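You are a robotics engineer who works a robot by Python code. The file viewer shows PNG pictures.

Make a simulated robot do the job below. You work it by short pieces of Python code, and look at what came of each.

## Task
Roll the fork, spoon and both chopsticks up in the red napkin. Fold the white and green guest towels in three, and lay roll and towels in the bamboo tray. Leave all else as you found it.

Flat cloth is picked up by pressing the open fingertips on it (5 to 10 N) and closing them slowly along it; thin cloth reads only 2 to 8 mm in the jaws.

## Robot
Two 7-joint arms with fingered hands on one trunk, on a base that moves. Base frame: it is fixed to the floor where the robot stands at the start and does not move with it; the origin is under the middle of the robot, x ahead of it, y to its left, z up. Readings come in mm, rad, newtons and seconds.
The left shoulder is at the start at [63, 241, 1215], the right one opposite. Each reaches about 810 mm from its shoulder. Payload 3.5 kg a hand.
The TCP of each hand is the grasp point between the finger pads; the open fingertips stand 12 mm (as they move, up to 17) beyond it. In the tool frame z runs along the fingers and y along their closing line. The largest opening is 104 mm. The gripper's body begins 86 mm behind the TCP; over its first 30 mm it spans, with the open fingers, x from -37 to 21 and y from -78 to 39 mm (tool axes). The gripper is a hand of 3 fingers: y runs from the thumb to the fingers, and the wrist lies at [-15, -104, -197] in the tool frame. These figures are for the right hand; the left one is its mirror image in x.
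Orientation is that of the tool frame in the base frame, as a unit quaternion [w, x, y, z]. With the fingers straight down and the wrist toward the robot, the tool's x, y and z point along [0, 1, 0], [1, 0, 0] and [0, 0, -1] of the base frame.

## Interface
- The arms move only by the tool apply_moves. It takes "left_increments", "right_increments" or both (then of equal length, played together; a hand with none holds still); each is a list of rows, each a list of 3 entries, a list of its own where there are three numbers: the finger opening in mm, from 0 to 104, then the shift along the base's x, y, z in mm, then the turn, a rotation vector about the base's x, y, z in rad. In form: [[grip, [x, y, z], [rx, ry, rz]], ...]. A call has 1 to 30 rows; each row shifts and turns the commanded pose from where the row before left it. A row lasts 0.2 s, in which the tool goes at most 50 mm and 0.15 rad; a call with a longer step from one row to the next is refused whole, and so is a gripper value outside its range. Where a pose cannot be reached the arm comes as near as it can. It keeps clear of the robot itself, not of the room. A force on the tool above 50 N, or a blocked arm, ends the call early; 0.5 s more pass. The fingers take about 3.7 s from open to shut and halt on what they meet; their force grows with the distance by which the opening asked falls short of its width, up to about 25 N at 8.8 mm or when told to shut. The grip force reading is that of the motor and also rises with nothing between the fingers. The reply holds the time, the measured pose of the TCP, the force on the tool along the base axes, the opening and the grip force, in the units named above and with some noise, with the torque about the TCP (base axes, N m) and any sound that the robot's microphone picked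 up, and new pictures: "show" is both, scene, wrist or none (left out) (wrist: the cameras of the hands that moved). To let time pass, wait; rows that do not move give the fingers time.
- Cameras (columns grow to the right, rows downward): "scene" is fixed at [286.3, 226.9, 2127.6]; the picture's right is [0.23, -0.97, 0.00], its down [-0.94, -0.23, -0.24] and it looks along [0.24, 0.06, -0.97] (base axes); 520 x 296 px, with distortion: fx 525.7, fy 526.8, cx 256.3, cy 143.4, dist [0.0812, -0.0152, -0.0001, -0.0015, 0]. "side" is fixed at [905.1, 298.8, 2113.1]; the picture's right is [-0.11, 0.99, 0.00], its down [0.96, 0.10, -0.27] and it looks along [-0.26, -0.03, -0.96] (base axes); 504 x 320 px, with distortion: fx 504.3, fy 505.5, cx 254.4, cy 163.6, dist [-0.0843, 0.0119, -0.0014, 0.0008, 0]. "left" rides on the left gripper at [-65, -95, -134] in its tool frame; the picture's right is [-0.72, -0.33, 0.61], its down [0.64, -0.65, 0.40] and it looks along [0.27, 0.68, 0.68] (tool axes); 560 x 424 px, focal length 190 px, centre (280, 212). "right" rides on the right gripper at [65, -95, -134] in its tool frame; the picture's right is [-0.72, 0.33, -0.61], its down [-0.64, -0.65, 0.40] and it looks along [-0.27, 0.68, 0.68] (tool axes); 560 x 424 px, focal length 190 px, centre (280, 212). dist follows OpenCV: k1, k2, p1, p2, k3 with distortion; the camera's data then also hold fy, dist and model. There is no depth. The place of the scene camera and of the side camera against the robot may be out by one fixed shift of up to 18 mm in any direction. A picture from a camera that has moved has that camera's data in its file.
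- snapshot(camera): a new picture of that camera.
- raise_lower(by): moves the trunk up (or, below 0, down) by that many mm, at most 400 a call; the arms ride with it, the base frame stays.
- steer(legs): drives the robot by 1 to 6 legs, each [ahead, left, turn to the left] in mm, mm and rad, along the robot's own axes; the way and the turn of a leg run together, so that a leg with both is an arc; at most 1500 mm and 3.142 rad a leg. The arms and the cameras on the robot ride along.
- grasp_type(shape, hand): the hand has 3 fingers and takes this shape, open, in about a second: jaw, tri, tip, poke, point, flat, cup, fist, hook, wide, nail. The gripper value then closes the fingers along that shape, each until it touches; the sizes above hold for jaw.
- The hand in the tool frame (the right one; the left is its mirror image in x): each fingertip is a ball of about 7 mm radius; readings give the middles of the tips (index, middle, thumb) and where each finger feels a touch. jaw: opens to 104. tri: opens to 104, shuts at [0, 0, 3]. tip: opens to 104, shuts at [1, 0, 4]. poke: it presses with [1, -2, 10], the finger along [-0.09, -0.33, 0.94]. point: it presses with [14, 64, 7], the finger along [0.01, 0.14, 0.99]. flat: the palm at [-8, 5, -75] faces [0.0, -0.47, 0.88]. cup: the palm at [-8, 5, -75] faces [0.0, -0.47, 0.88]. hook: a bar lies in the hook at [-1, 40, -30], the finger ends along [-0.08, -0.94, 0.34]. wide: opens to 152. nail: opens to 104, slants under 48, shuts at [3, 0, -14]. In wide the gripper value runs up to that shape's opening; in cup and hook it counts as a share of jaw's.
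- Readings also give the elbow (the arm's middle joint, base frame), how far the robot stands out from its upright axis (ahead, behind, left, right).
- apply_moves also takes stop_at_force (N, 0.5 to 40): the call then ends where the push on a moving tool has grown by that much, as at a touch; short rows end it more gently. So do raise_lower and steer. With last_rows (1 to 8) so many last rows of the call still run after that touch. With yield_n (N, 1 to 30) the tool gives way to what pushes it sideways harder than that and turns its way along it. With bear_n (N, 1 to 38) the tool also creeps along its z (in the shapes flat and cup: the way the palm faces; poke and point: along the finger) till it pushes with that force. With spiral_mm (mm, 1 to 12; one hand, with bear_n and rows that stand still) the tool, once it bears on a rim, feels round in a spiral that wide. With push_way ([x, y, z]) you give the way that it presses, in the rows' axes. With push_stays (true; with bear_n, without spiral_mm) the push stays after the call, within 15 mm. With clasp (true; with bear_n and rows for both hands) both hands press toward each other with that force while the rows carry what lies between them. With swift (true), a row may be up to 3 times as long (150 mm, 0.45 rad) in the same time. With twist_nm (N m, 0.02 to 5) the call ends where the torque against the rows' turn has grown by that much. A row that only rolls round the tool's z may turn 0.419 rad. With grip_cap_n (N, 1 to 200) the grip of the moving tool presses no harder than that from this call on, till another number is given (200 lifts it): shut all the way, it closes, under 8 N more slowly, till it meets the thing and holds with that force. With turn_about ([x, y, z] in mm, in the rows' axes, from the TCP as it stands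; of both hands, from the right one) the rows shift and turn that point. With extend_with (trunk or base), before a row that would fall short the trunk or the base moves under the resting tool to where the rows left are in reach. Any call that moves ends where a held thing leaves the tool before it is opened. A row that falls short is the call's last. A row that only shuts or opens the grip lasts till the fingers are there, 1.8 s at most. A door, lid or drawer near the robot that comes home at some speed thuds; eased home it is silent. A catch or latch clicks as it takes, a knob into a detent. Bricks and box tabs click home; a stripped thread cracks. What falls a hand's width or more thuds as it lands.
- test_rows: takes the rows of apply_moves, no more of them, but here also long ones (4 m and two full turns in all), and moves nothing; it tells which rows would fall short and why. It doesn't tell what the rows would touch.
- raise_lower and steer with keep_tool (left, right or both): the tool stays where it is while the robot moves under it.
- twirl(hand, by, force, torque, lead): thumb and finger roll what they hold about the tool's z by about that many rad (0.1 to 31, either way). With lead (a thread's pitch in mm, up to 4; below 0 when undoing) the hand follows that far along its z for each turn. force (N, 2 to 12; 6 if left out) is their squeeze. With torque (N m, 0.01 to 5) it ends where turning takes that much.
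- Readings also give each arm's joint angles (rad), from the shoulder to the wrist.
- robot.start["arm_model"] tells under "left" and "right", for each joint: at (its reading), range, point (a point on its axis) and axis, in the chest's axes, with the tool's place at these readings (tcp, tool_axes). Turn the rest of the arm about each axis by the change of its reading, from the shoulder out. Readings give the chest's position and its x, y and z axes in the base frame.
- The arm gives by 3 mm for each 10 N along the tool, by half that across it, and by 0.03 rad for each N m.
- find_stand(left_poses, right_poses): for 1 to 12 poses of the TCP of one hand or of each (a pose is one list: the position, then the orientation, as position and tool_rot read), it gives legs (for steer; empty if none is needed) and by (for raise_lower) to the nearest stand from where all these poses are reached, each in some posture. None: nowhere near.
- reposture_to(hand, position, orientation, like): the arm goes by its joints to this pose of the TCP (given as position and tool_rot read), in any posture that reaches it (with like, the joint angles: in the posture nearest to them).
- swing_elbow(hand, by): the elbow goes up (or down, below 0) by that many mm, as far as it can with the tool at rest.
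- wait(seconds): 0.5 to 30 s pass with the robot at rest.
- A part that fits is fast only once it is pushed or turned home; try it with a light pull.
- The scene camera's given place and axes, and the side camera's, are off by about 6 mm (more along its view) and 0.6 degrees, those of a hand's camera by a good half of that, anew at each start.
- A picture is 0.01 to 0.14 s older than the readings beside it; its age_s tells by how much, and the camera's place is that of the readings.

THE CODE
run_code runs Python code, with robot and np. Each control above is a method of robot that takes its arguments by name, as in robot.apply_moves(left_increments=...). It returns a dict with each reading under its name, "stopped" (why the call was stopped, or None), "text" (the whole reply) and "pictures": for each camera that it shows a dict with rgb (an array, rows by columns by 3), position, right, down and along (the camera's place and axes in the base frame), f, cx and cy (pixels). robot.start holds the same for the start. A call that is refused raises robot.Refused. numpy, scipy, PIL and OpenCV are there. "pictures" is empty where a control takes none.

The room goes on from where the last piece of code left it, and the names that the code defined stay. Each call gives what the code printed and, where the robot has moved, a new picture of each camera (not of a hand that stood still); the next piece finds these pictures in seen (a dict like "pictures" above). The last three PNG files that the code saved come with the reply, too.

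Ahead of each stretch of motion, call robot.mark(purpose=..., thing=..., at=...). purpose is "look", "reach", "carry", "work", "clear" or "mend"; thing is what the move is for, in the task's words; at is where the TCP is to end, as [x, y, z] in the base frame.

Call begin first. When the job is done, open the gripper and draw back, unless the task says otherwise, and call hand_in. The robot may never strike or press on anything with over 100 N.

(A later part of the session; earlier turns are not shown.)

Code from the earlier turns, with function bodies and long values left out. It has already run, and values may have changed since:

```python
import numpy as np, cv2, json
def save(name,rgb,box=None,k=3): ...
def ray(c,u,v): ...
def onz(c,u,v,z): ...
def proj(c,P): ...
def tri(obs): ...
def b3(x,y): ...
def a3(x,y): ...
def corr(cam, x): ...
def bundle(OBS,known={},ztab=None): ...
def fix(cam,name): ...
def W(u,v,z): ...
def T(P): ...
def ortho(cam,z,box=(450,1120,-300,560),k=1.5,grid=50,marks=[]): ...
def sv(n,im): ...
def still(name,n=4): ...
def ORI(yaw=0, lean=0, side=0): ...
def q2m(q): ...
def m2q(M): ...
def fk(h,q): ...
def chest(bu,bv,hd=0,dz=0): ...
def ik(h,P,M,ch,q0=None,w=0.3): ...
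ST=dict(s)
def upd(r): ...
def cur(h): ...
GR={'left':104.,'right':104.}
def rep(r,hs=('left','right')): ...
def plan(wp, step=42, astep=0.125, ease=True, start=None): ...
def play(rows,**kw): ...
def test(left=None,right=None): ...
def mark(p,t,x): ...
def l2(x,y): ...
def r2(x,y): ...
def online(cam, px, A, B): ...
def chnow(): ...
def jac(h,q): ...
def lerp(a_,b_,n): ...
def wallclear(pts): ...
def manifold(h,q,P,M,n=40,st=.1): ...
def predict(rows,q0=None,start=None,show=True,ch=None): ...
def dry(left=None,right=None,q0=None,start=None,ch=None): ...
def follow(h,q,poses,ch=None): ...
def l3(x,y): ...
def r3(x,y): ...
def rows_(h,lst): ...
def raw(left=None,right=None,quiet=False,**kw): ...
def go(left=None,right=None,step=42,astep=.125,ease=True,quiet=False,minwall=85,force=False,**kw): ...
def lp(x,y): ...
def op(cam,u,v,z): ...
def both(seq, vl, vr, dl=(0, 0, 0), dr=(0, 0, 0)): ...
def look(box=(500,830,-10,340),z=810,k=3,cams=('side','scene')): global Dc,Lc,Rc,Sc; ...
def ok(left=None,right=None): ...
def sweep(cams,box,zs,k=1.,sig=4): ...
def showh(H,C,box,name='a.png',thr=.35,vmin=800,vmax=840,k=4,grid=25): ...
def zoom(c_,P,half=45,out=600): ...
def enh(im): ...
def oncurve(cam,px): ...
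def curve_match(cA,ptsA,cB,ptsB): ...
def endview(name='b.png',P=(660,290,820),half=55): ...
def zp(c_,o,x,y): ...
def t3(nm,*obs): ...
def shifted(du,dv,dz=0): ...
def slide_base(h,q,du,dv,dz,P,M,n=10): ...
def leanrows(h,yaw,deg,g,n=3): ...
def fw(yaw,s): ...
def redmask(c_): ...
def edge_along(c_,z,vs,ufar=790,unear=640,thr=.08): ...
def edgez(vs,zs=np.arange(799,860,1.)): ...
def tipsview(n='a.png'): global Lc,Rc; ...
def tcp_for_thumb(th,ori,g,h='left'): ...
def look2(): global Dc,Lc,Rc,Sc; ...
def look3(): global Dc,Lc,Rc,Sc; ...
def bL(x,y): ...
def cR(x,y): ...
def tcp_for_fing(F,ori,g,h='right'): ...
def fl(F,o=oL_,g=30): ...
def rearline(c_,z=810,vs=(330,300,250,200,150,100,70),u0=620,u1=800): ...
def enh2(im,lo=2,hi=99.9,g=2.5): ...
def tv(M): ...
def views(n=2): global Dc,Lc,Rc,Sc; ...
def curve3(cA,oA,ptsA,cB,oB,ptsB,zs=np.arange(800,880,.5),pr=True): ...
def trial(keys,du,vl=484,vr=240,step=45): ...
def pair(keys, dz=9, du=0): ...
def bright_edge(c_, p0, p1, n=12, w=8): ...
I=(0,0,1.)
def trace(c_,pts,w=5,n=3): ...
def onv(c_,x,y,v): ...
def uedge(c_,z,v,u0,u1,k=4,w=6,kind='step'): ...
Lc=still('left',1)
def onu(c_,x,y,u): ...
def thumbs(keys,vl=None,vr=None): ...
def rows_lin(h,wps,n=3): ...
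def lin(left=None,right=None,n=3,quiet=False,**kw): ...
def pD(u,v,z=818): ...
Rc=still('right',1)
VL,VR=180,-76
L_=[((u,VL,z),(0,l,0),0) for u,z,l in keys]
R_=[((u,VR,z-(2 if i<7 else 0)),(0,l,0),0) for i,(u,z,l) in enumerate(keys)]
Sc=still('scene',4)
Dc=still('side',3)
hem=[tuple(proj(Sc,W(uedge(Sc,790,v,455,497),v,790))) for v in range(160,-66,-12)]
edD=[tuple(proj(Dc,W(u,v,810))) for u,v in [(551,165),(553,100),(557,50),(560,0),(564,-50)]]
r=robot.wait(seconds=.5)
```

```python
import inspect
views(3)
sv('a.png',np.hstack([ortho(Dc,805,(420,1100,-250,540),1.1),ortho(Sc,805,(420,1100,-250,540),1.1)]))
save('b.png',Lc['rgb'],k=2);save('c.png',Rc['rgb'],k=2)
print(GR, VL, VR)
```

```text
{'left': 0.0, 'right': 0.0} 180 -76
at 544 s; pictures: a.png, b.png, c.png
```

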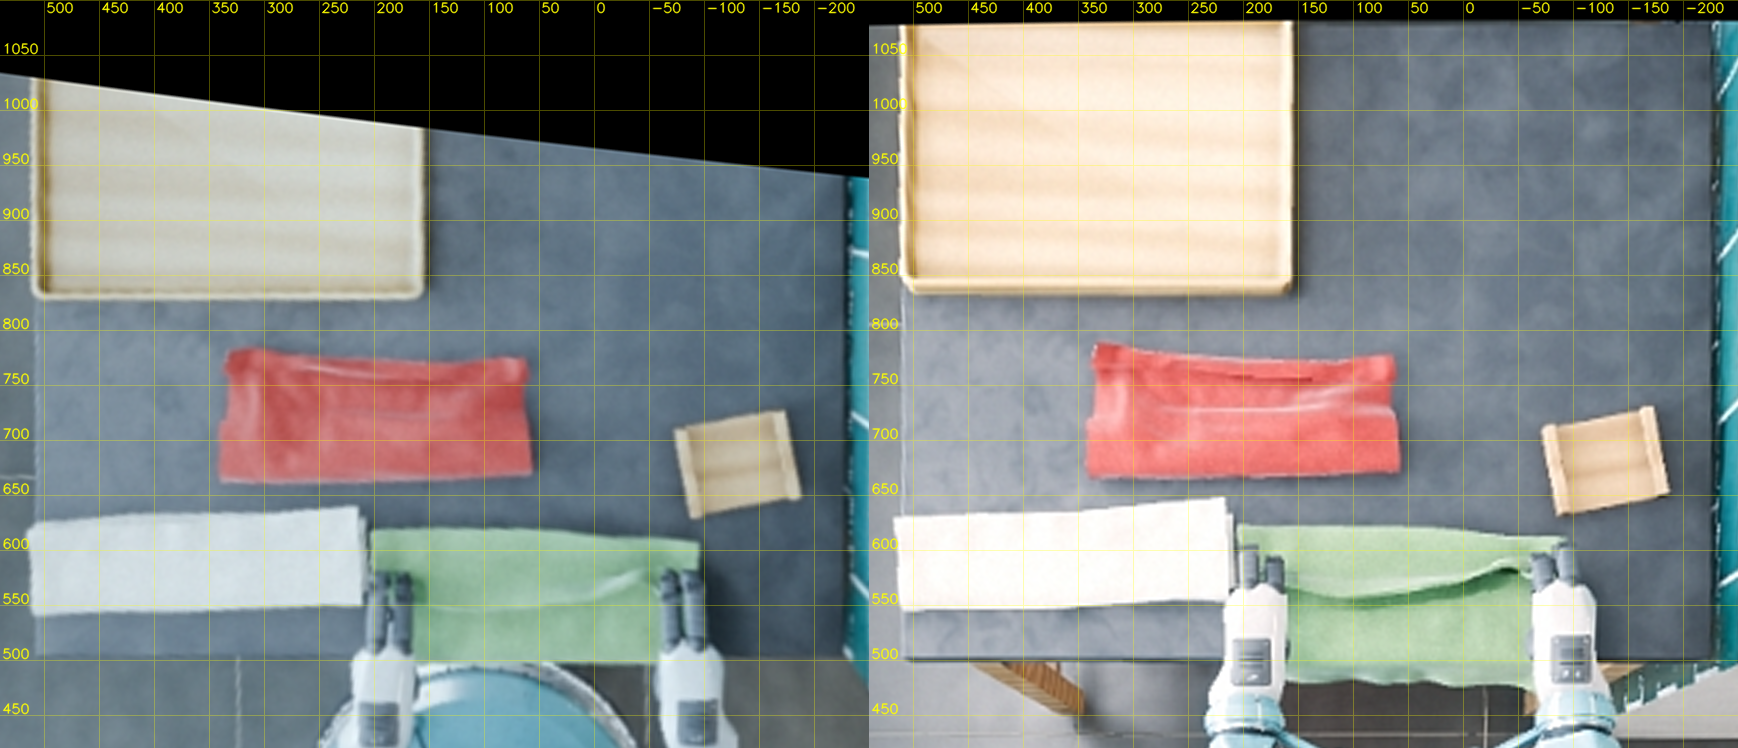

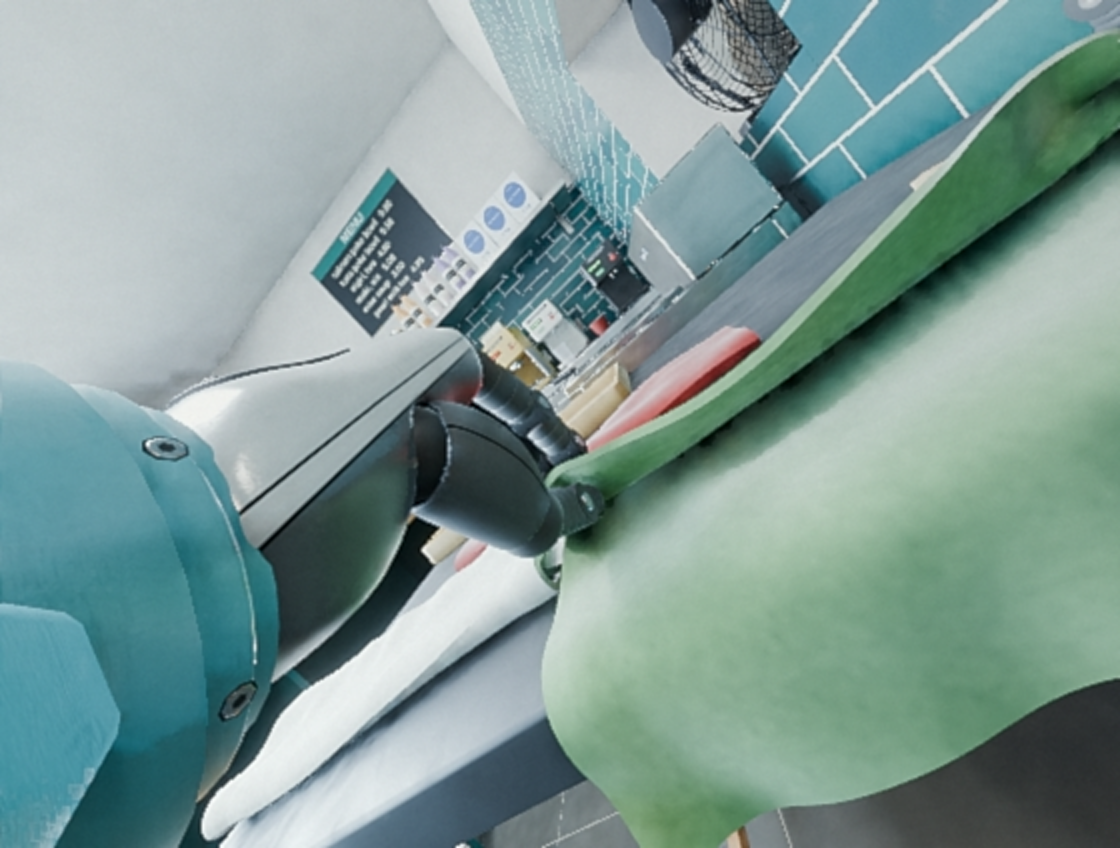

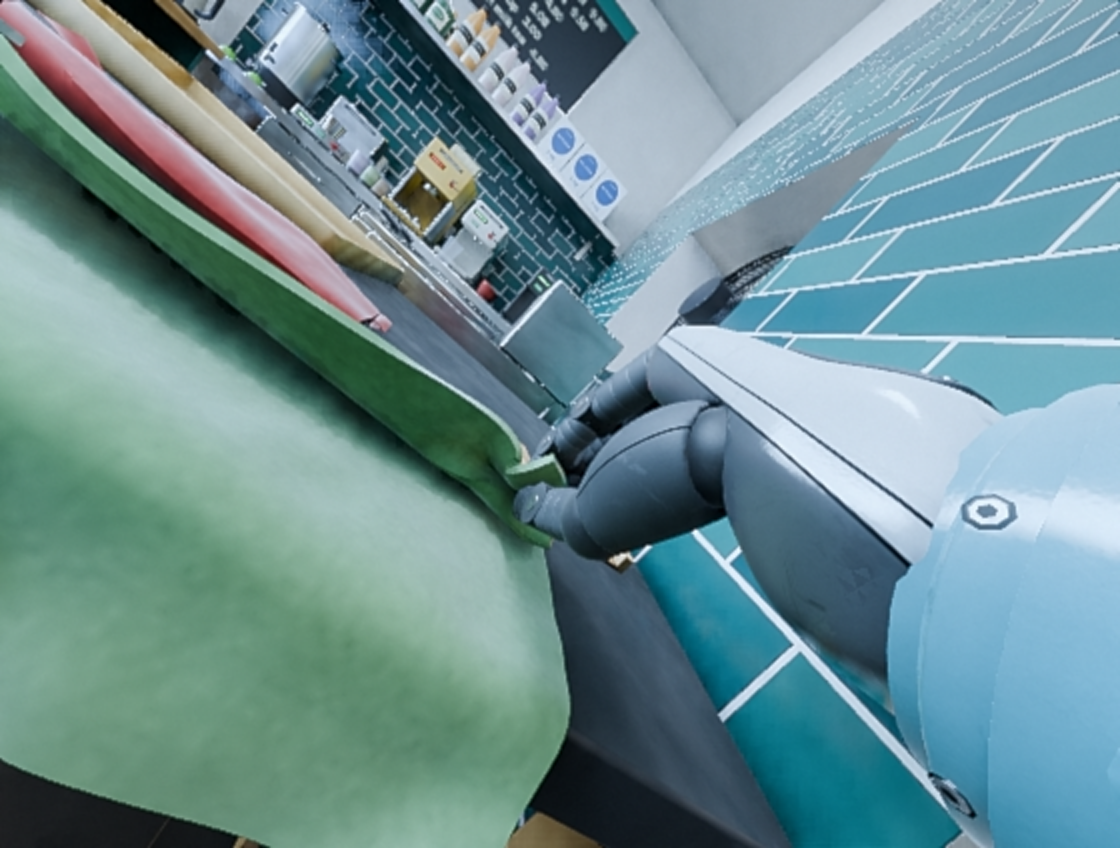

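```python
a,oa=zoom(Rc,(580,-60,820),50,800);b,ob=zoom(Lc,(580,170,820),50,800)
sv('a.png',np.hstack([enh(b),enh(a)]))
sv('b.png',np.hstack([enh(ortho(Dc,815,(450,680,-130,220),2.6,25)),enh(ortho(Sc,815,(450,680,-130,220),2.6,25))]))
for h in('left','right'): print(h,T(cur(h)[0]).round(1),ST[h+'_fingertips'],ST[h+'_finger_gap'])
print(T(Lc['position']),T(Rc['position']))
```

```text
left [571.5 177.1 827.3] [[-7.4, 7.7, 2.7], [11.1, 7.1, 3.1], [-1.1, -5.4, 1.1]] 5.7
right [572.4 -71.4 828.4] [[5.3, 8.7, 4.1], [-10.6, 7.1, 2.6], [3.4, -5.3, 2.5]] 4.6
[410.69 116.73 870.87] [415.23  -9.86 872.71]
at 544 s; pictures: a.png, b.png
```

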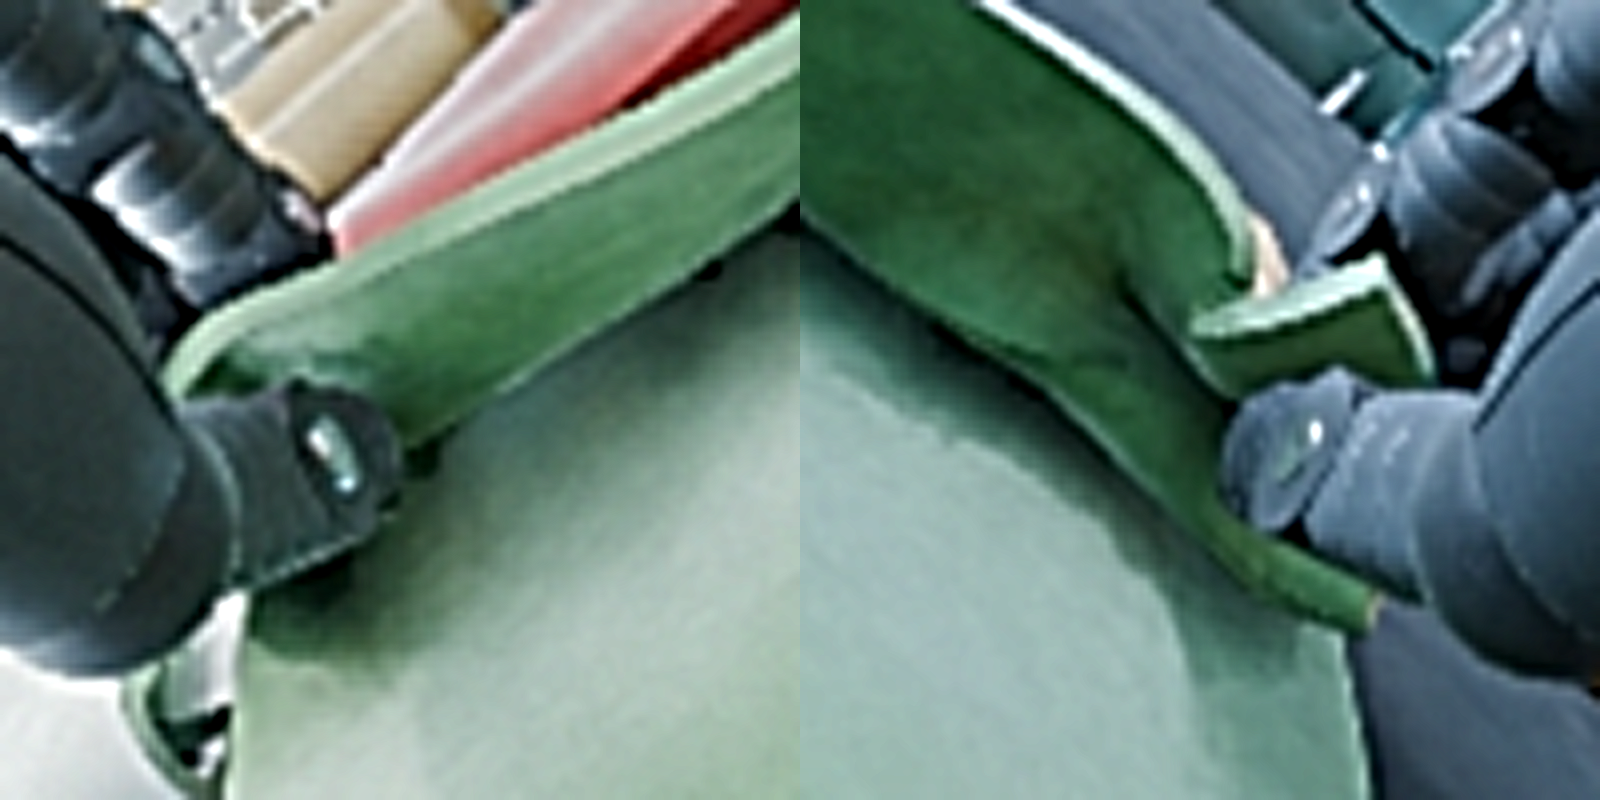

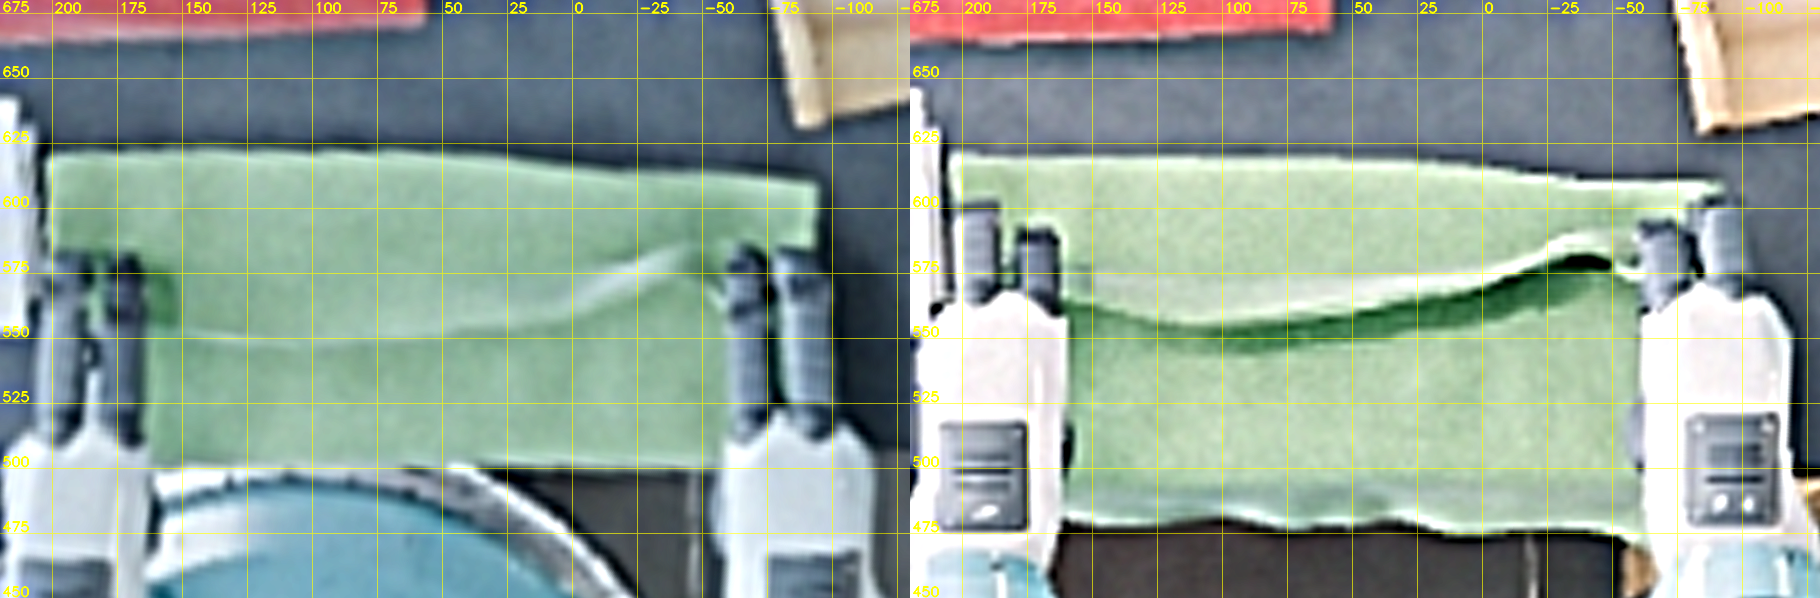

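```python
mark('work','green guest towel',(560,-76,824))
r=go(left=[((569,177.5,824),(0,-42,0),0)],right=[((560,-76,824),(0,-42,0),0)],step=8)
views(3)
a,oa=zoom(Rc,(570,-50,820),90,800);b,ob=zoom(Lc,(570,150,820),90,800)
sv('a.png',np.hstack([enh(b),enh(a)]))
sv('b.png',np.hstack([enh(ortho(Dc,815,(450,680,-130,220),2.6,25)),enh(ortho(Sc,815,(450,680,-130,220),2.6,25))]))
```

```text
pred left wall 449 err 0.2 minelbz 1023 minwrz 901 lim j1 0.67 elb [ 240.  414. 1023.] q [ 0.48  0.26 -1.34  1.33 -1.05 -1.09  1.88]
  pred right wall 197 err 0.3 minelbz 994 minwrz 901 lim j1 0.27 elb [ 87. -82. 996.] q [-0.14 -0.13  0.06  1.54 -0.82  0.07  0.7 ]
t 545.7 stopped None
  left [569.1 177.4 823.9] ypr [  0.3 -42.   -0.2] F [-0.7 -2.1 -0.2] gap 5.7 gf 14.5 elb [ 241.  415. 1023.] tips [[-7.4, 7.7, 2.7], [11.1, 7.1, 3.1], [-1.1, -5.4, 1.1]]
  right [560.9 -76.2 824.6] ypr [ -0.2 -42.2   0.2] F [ 0.4 -0.9  0.3] gap 4.6 gf 14.9 elb [ 103. -177.  998.] tips [[5.3, 8.7, 4.1], [-10.6, 7.1, 2.6], [3.4, -5.3, 2.5]]
  | left joints allow a turn about the tool's z of: [2.094, -1.047]
  | right joints allow a turn about the tool's z of: [0.524, -2.269]
  | stops so far: 1
at 546 s; pictures: scene, right, left, side, a.png, b.png
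```

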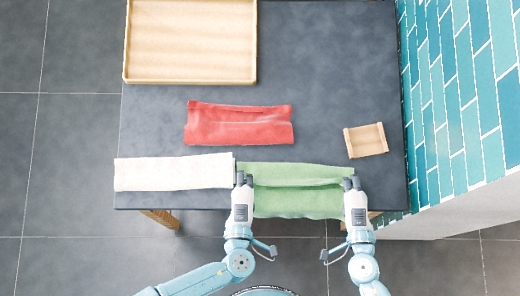

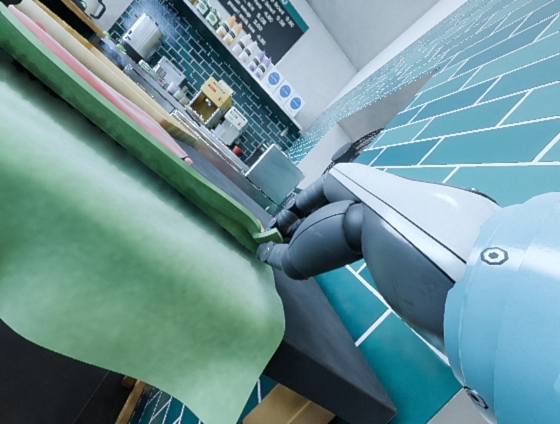

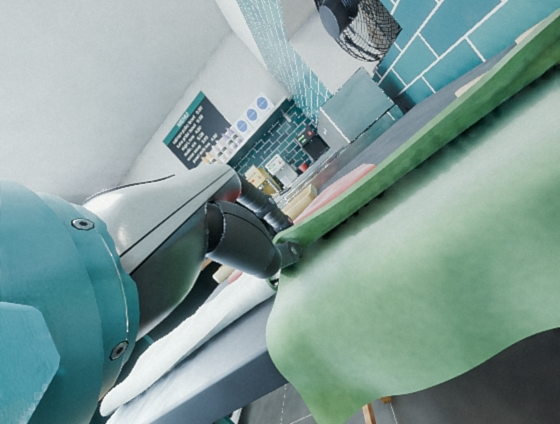

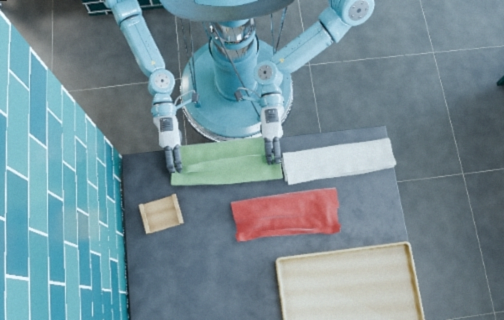

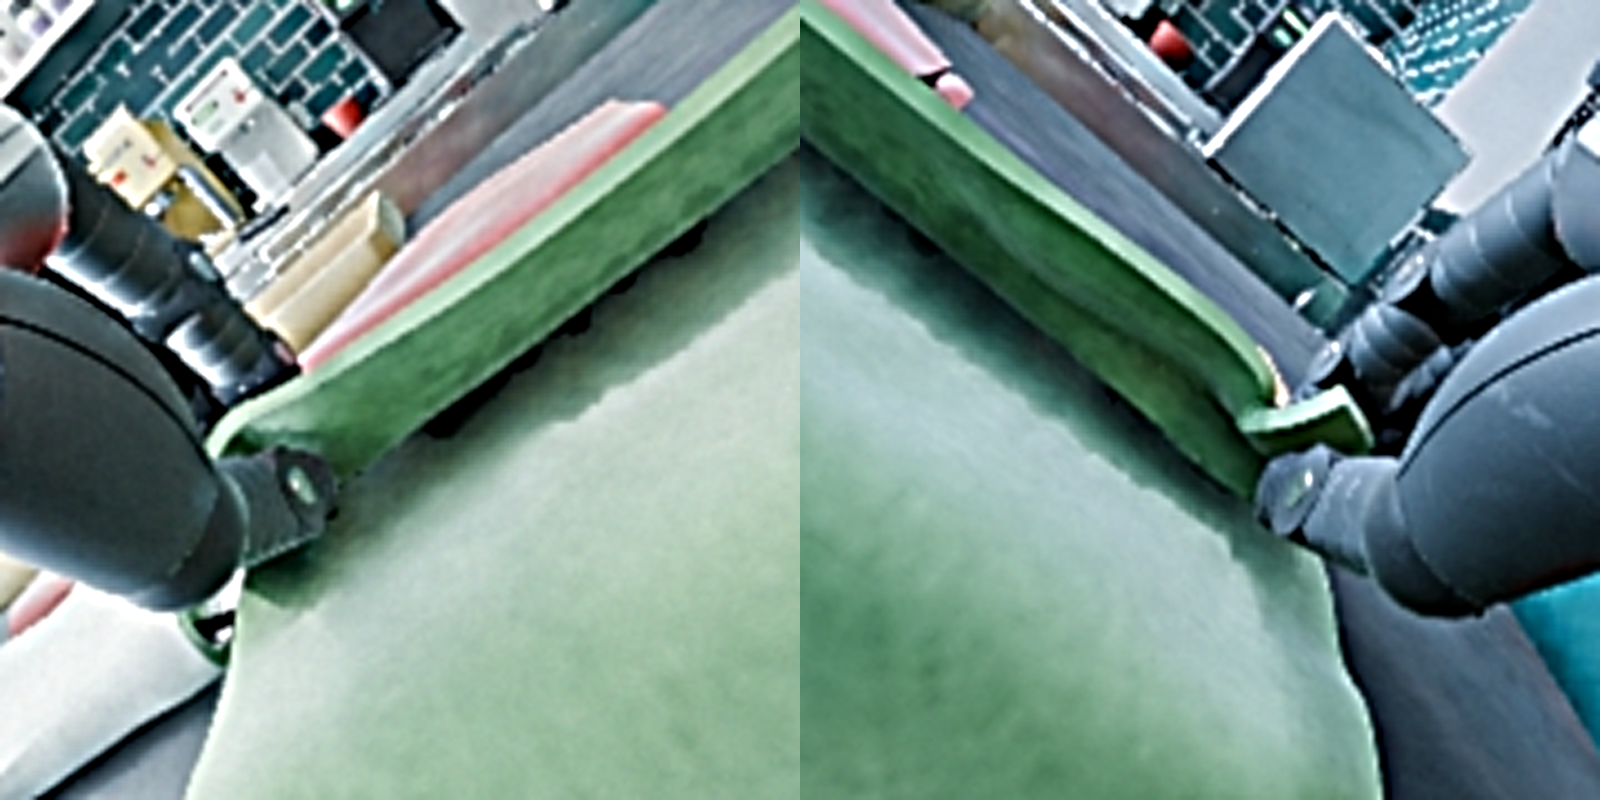

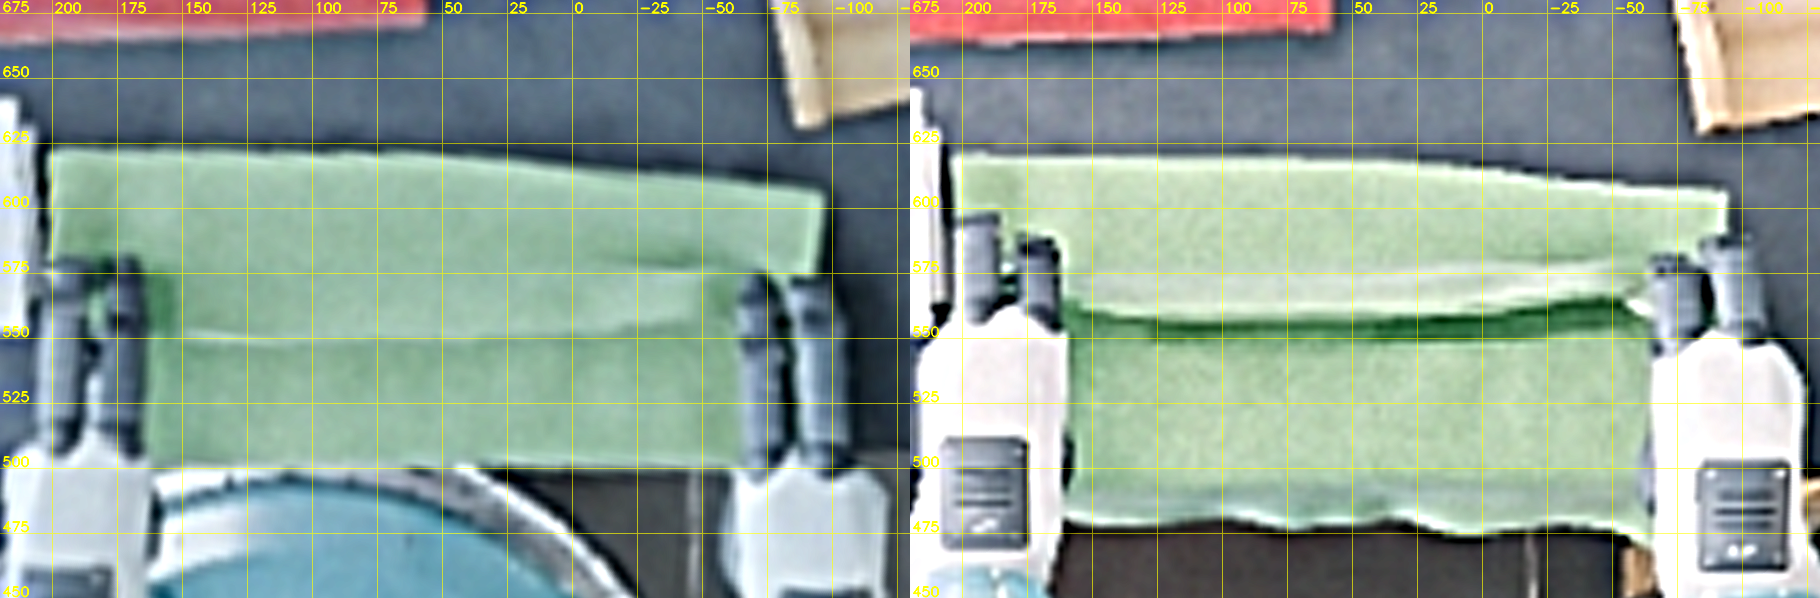

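```python
mark('clear','green guest towel',(455,178,842))
r=raw(left=[(10,(0,0,3)),(16,(0,0,3)),(20,(0,0,2)),(20,(-3,0,2))],right=[(10,(0,0,3)),(16,(0,0,3)),(20,(0,0,2)),(20,(-3,0,2))],quiet=True)
r=go(left=[((545,178,839),(0,-42,0),20),((505,179,843),(0,-45,0),20),((455,180,842),(0,-50,0),40)],
     right=[((536,-76,839),(0,-42,0),20),((500,-76,843),(0,-45,0),20),((450,-76,842),(0,-50,0),40)],step=18)
views(3)
sv('a.png',np.hstack([cv2.resize(Lc['rgb'],None,fx=1.7,fy=1.7,interpolation=cv2.INTER_CUBIC),cv2.resize(Rc['rgb'],None,fx=1.7,fy=1.7,interpolation=cv2.INTER_CUBIC)]))
sv('b.png',np.hstack([enh(ortho(Dc,815,(450,680,-130,220),2.6,25)),enh(ortho(Sc,815,(450,680,-130,220),2.6,25))]))
```

```text
pred left wall 454 err 0.1 minelbz 1009 minwrz 889 lim j5 0.64 elb [ 179.  441. 1009.] q [ 0.27  0.36 -1.46  1.55 -1.33 -1.36  1.91]
  pred right wall 211 err 0.2 minelbz 999 minwrz 889 lim j1 0.62 elb [  25. -221. 1025.] q [-0.37  0.38 -0.49  1.72 -1.95 -0.66  2.19]
t 549.5 stopped None
  left [454.9 180.2 841.9] ypr [  0.1 -50.2   0.2] F [-0.5 -2.4 -1.3] gap 39.7 gf 0.0 elb [ 179.  441. 1009.] tips [[-6.1, 26.5, 3.8], [10.6, 26.3, 4.1], [-0.2, -27.6, 2.9]]
  right [450.4 -76.1 842. ] ypr [ -0.1 -50.3  -0. ] F [ 1.1 -1.9  0.2] gap 39.3 gf 0.0 elb [  28. -222. 1026.] tips [[5.9, 27.5, 4.3], [-10.6, 26.9, 3.9], [-0.1, -27.7, 2.6]]
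  | left joints allow a turn about the tool's z of: [5.236, -1.222]
  | right joints allow a turn about the tool's z of: [1.047, -5.061]
  | stops so far: 1
at 550 s; pictures: scene, right, left, side, a.png, b.png
```

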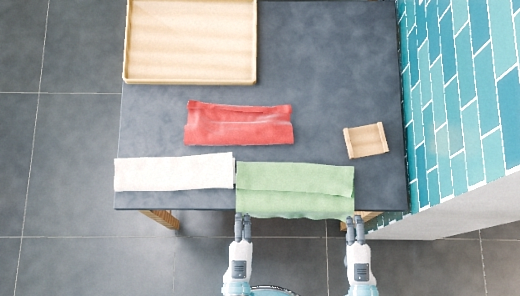

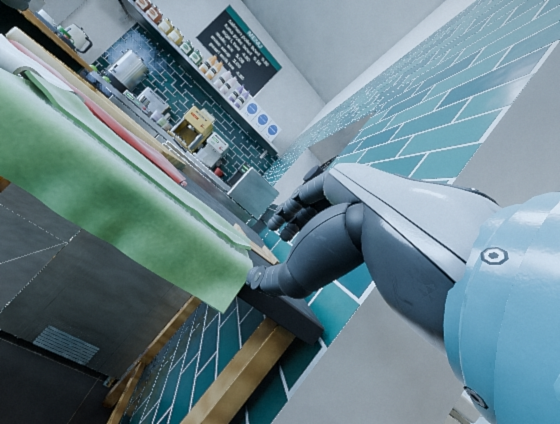

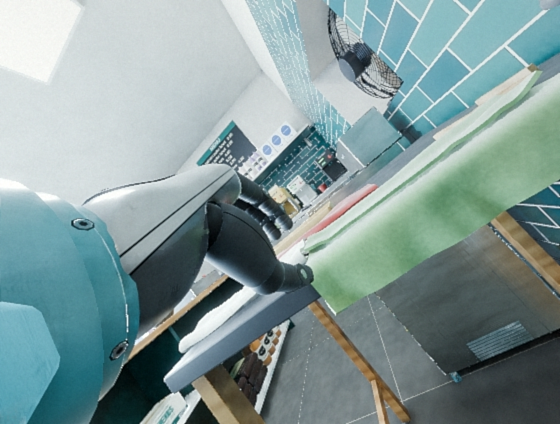

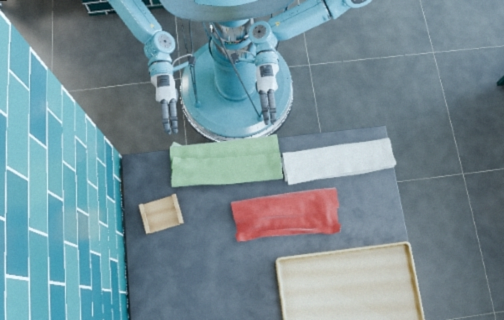

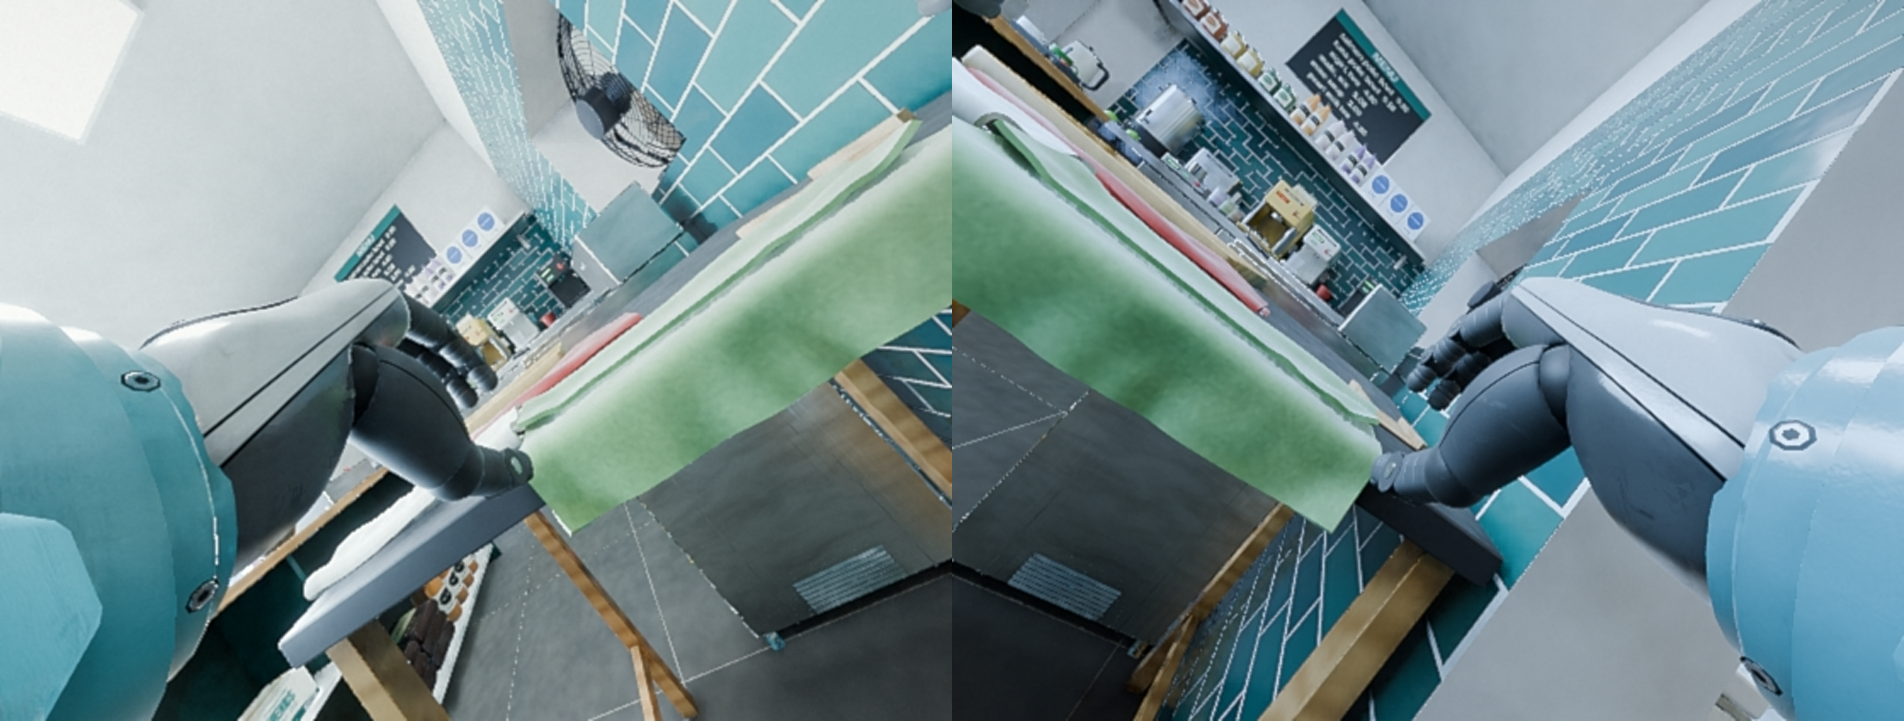

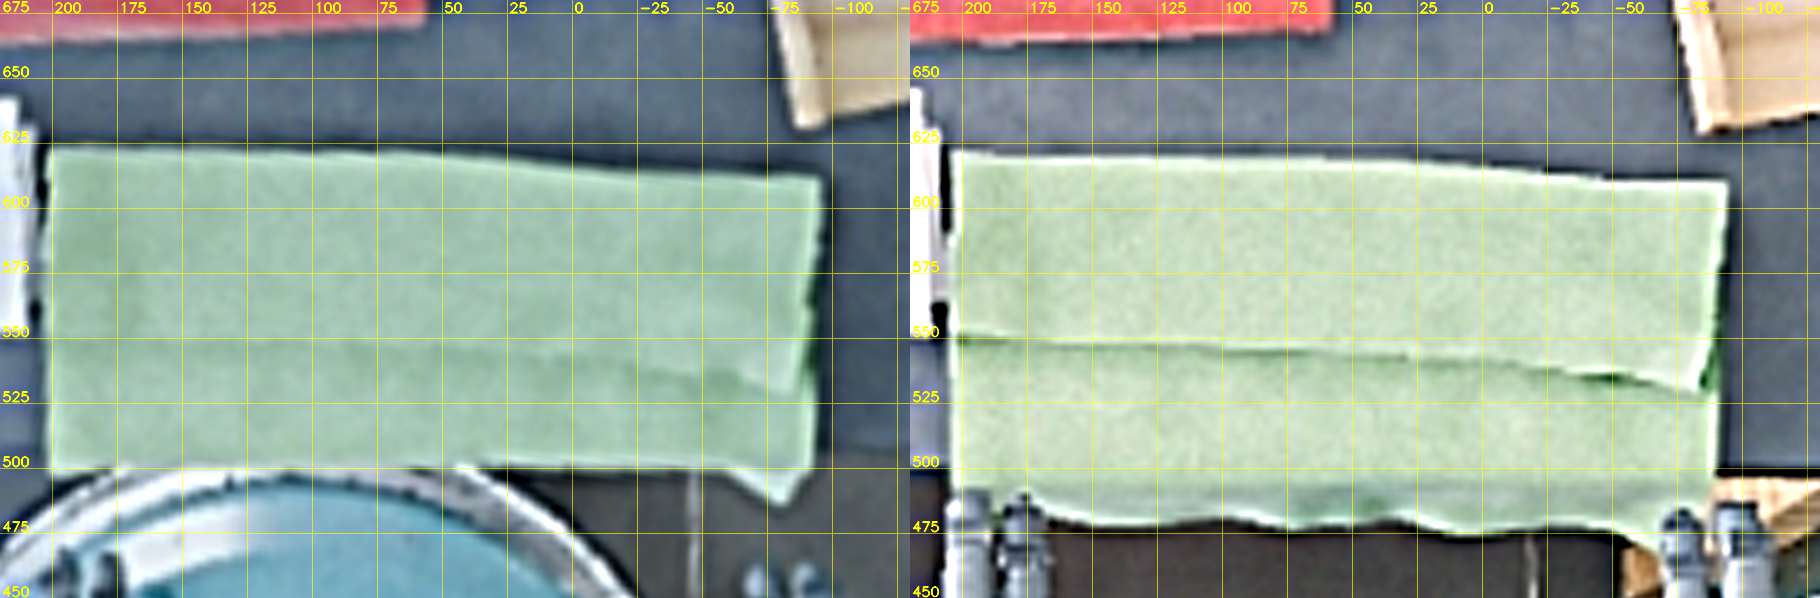

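```python
def px(c_,x,y,k=1.7,x0=0): return (c_,(x-x0+.5)/k-.5,(y+.5)/k-.5)
Lc_=px(Lc,571,533);Rc_=px(Rc,1335,532,x0=952)
for v in(196,200,204): print('L corner',onv(*Lc_,v).round(1))
for v in(-80,-85,-90): print('R corner',onv(*Rc_,v).round(1))
# side cam right corner
P=W(486,-81,815);q=proj(Dc,P);t3('Rcorner',Rc_,(Dc,*q))
# hem curve: wrist cam vs scene cam outline
hem=[]
for v in range(160,-70,-10):
    u=uedge(Sc,815,v,455,490,w=3);hem.append(proj(Sc,W(u,v,815)))
hem=np.array(hem);BB=np.concatenate([np.linspace(hem[i],hem[i+1],20) for i in range(len(hem)-1)])
def hemfit(c_,pts,x0=0):
    for p in pts:
        o=px(c_,*p,x0=x0);zs=np.arange(720,790,.5);P=np.array([onz(*o,z) for z in zs]);q=proj(Sc,P)
        d=np.linalg.norm(q[:,None]-BB[None],axis=2).min(1);i=d.argmin();print(p,T(P[i]).round(1),d[i].round(2))
hemfit(Lc,[(600,514),(640,492),(680,466),(740,432),(830,380)])
hemfit(Rc,[(1300,512),(1260,493),(1220,474),(1160,438),(1080,391)],952)
a,oa=zoom(Rc,(485,-60,770),70,800);b,ob=zoom(Lc,(485,170,770),70,800)
sv('a.png',np.hstack([enh(b),enh(a)]))
```

```text
L corner [475.9 196.  759.5]
L corner [485.6 200.  754.5]
L corner [495.3 204.  749.5]
R corner [444.6 -80.  777.3]
R corner [456.5 -85.  771.3]
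R corner [468.4 -90.  765.3]
Rcorner [468.1 -88.5 765.4] [1.3, 1.3]
(600, 514) [481.8 176.5 757. ] 6.5
(640, 492) [485.2 150.4 754. ] 0.08
(680, 466) [484.5 123.9 755. ] 0.16
(740, 432) [486.8  89.1 752.5] 0.13
(830, 380) [485.3  43.6 752. ] 0.03
(1300, 512) [477.1 -68.9 760. ] 0.19
(1260, 493) [484.3 -45.3 753.5] 0.11
(1220, 474) [483.2 -21.4 751.5] 0.15
(1160, 438) [483.4  13.6 751. ] 0.09
(1080, 391) [485.5  55.2 749. ] 0.1
at 550 s; pictures: a.png
```

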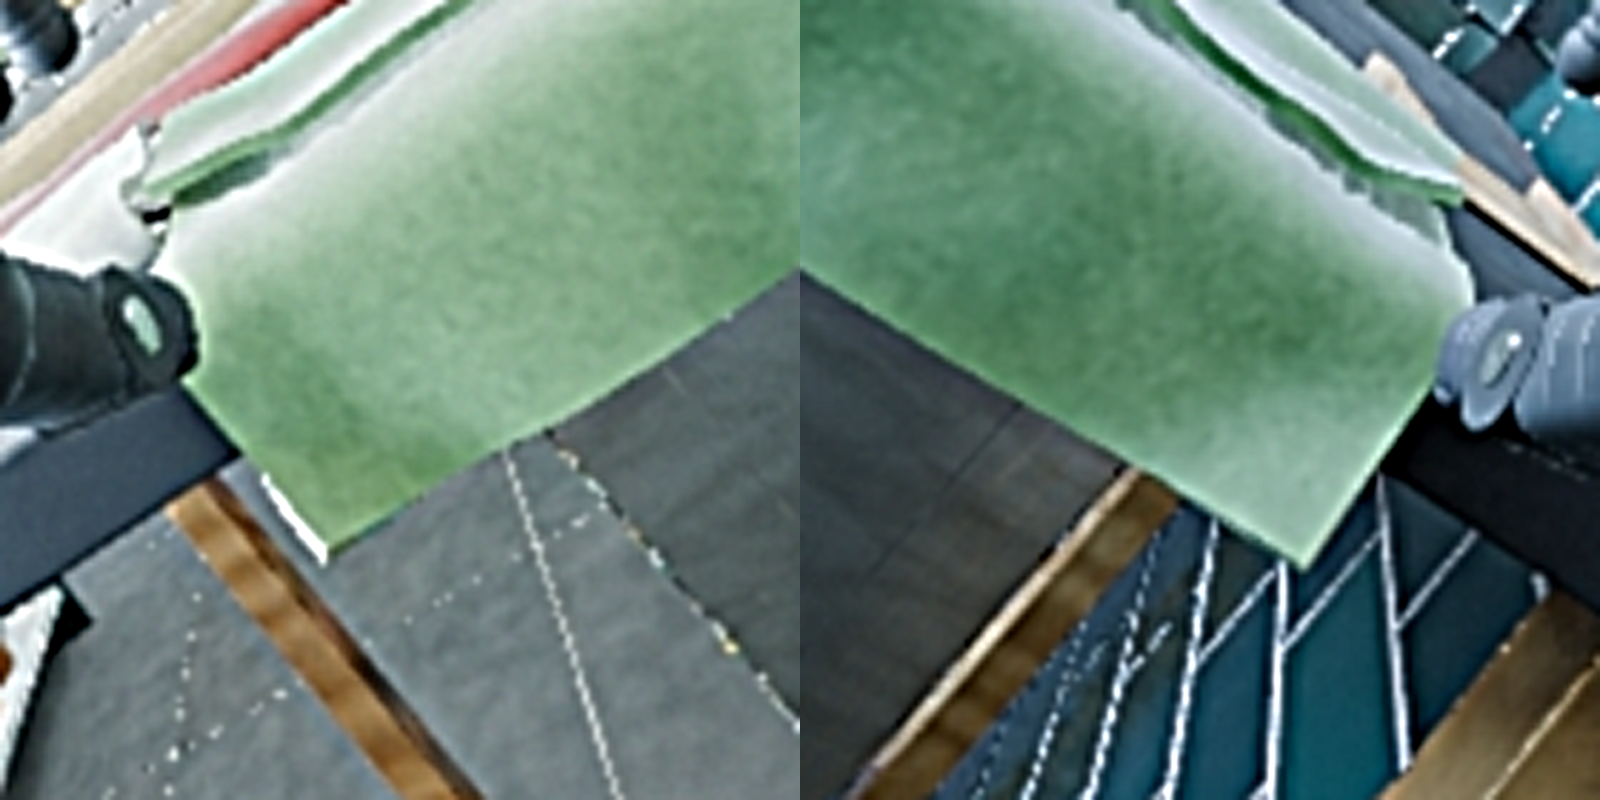

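```python
VL,VR=181,-68
def th1(keys,v): return [(tuple(tcp_for_thumb((u,v,z),(0,l,0),g)),(0,l,0),g) for u,z,l,g in keys]
L=th1([(440,778,-56,86),(458,741,-60,86),(501,738,-60,86)],VL)
R=th1([(436,781,-56,84),(452,745,-60,84),(494,743,-60,84)],VR)
L[0]=(tuple(tcp_for_thumb((440,VL,778),(0,-56,0),68)),(0,-56,0),86);R[0]=(tuple(tcp_for_thumb((436,VR,781),(0,-56,0),68)),(0,-56,0),84)
print([np.round(x[0],1) for x in L],[np.round(x[0],1) for x in R])
mark('reach','green guest towel',L[-1][0])
r=go(left=L,right=R,step=12)
views(3)
a,oa=zoom(Rc,(490,-68,765),60,800);b,ob=zoom(Lc,(490,181,765),60,800)
sv('a.png',np.hstack([enh(b),enh(a)]))
```

```text
[array([461. , 181. , 814.5]), array([480.9, 181. , 786.7]), array([523.9, 181. , 783.7])] [array([457. , -68. , 817.5]), array([474.4, -68. , 789.8]), array([516.4, -68. , 787.8])]
  pred left wall 474 err 0.2 minelbz 1001 minwrz 792 lim j1 0.46 elb [ 214.  352. 1008.] q [ 0.39  0.06 -1.49  0.76 -1.5  -1.36  2.43]
  pred right wall 250 err 0.2 minelbz 999 minwrz 796 lim j6 0.38 elb [ 128. -183.  999.] q [ 0.02  0.27 -0.7   1.07 -2.2  -0.99  2.62]
t 552.0 stopped None
  left [524.  180.7 783.9] ypr [ -0.3 -60.    0.1] F [-1.2 -2.7 -1.4] gap 86.3 gf 0.1 elb [ 214.  351. 1008.] tips [[-5.8, 49.9, 3.3], [10.9, 49.9, 4.3], [-0.2, -50.7, 3.7]]
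  right [515.9 -67.6 787.4] ypr [ -0.3 -59.5   0.1] F [ 0.2 -2.4  0.7] gap 84.5 gf 0.0 elb [ 129. -186.  999.] tips [[6.3, 48.2, 3.7], [-11.3, 49.0, 3.7], [0.2, -50.0, 2.7]]
  | left joints allow a turn about the tool's z of: [4.538, -0.349]
  | right joints allow a turn about the tool's z of: [1.047, -5.061]
  | stops so far: 1
at 552 s; pictures: scene, right, left, side, a.png
```

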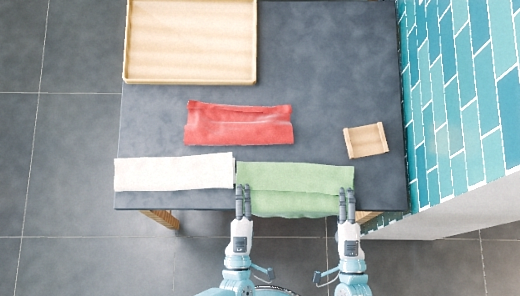

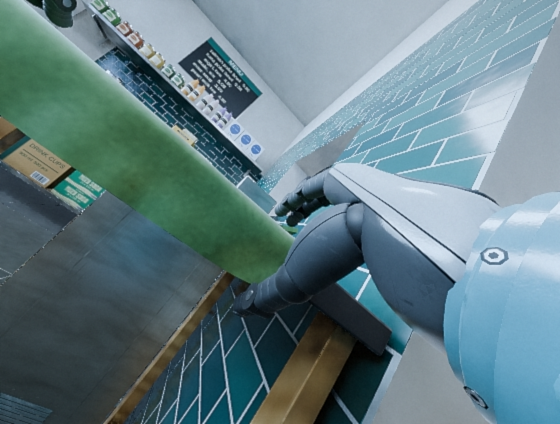

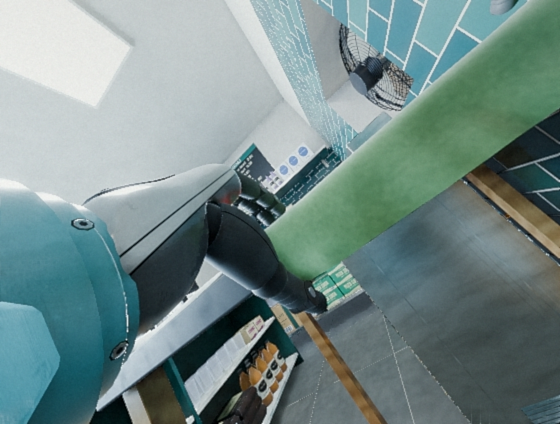

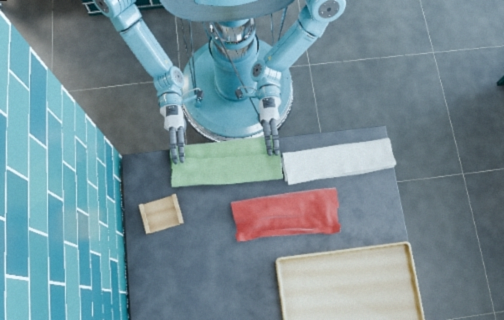

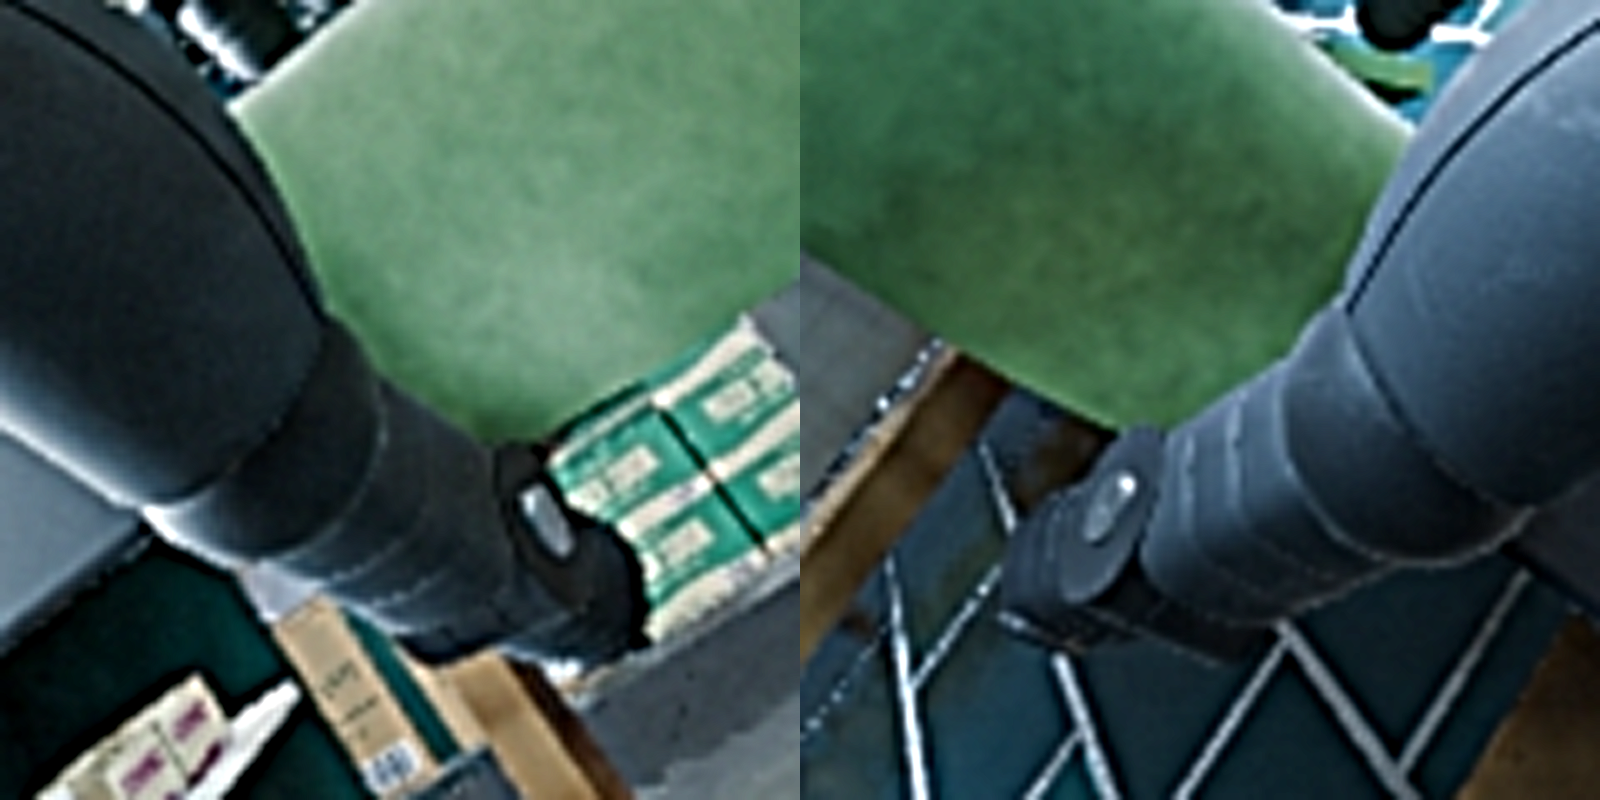

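```python
L=th1([(499,745,-60,79),(491,754,-60,68),(482,765,-60,56),(474,779,-60,42),(470.5,790,-60,32)],VL)
R=th1([(492.5,750,-60,77),(486,758,-60,66),(479.5,768,-60,55),(473.5,780,-60,42),(470.5,790,-60,32)],VR)
mark('reach','green guest towel',L[-1][0])
r=lin(left=L,right=R,n=2)
views(3)
a,oa=zoom(Rc,(470,-68,800),50,800);b,ob=zoom(Lc,(470,181,800),50,800)
sv('a.png',np.hstack([enh(b),enh(a)]))
sv('b.png',np.hstack([enh(ortho(Dc,805,(420,680,-130,220),2.6,25)),enh(ortho(Sc,805,(420,680,-130,220),2.6,25))]))
```

```text
t 554.5 stopped None
  left [480.4 181.6 812.1] ypr [  0.1 -60.    0.1] F [-0.8 -1.2 -1.5] gap 33.4 gf 0.1 elb [ 189.  397. 1003.] tips [[-6.5, 20.8, 3.4], [11.5, 24.3, 3.9], [-0.4, -23.9, 3.4]]
  right [480.5 -68.3 812.3] ypr [  0.2 -60.2  -0.1] F [ 0.8 -2.1  0.3] gap 32.5 gf 0.1 elb [  86. -203. 1006.] tips [[6.2, 18.8, 3.1], [-10.6, 23.6, 2.5], [0.2, -20.6, 1.7]]
  | left joints allow a turn about the tool's z of: [5.411, -0.873]
  | right joints allow a turn about the tool's z of: [1.222, -5.061]
  | stops so far: 1
at 555 s; pictures: scene, right, left, side, a.png, b.png
```

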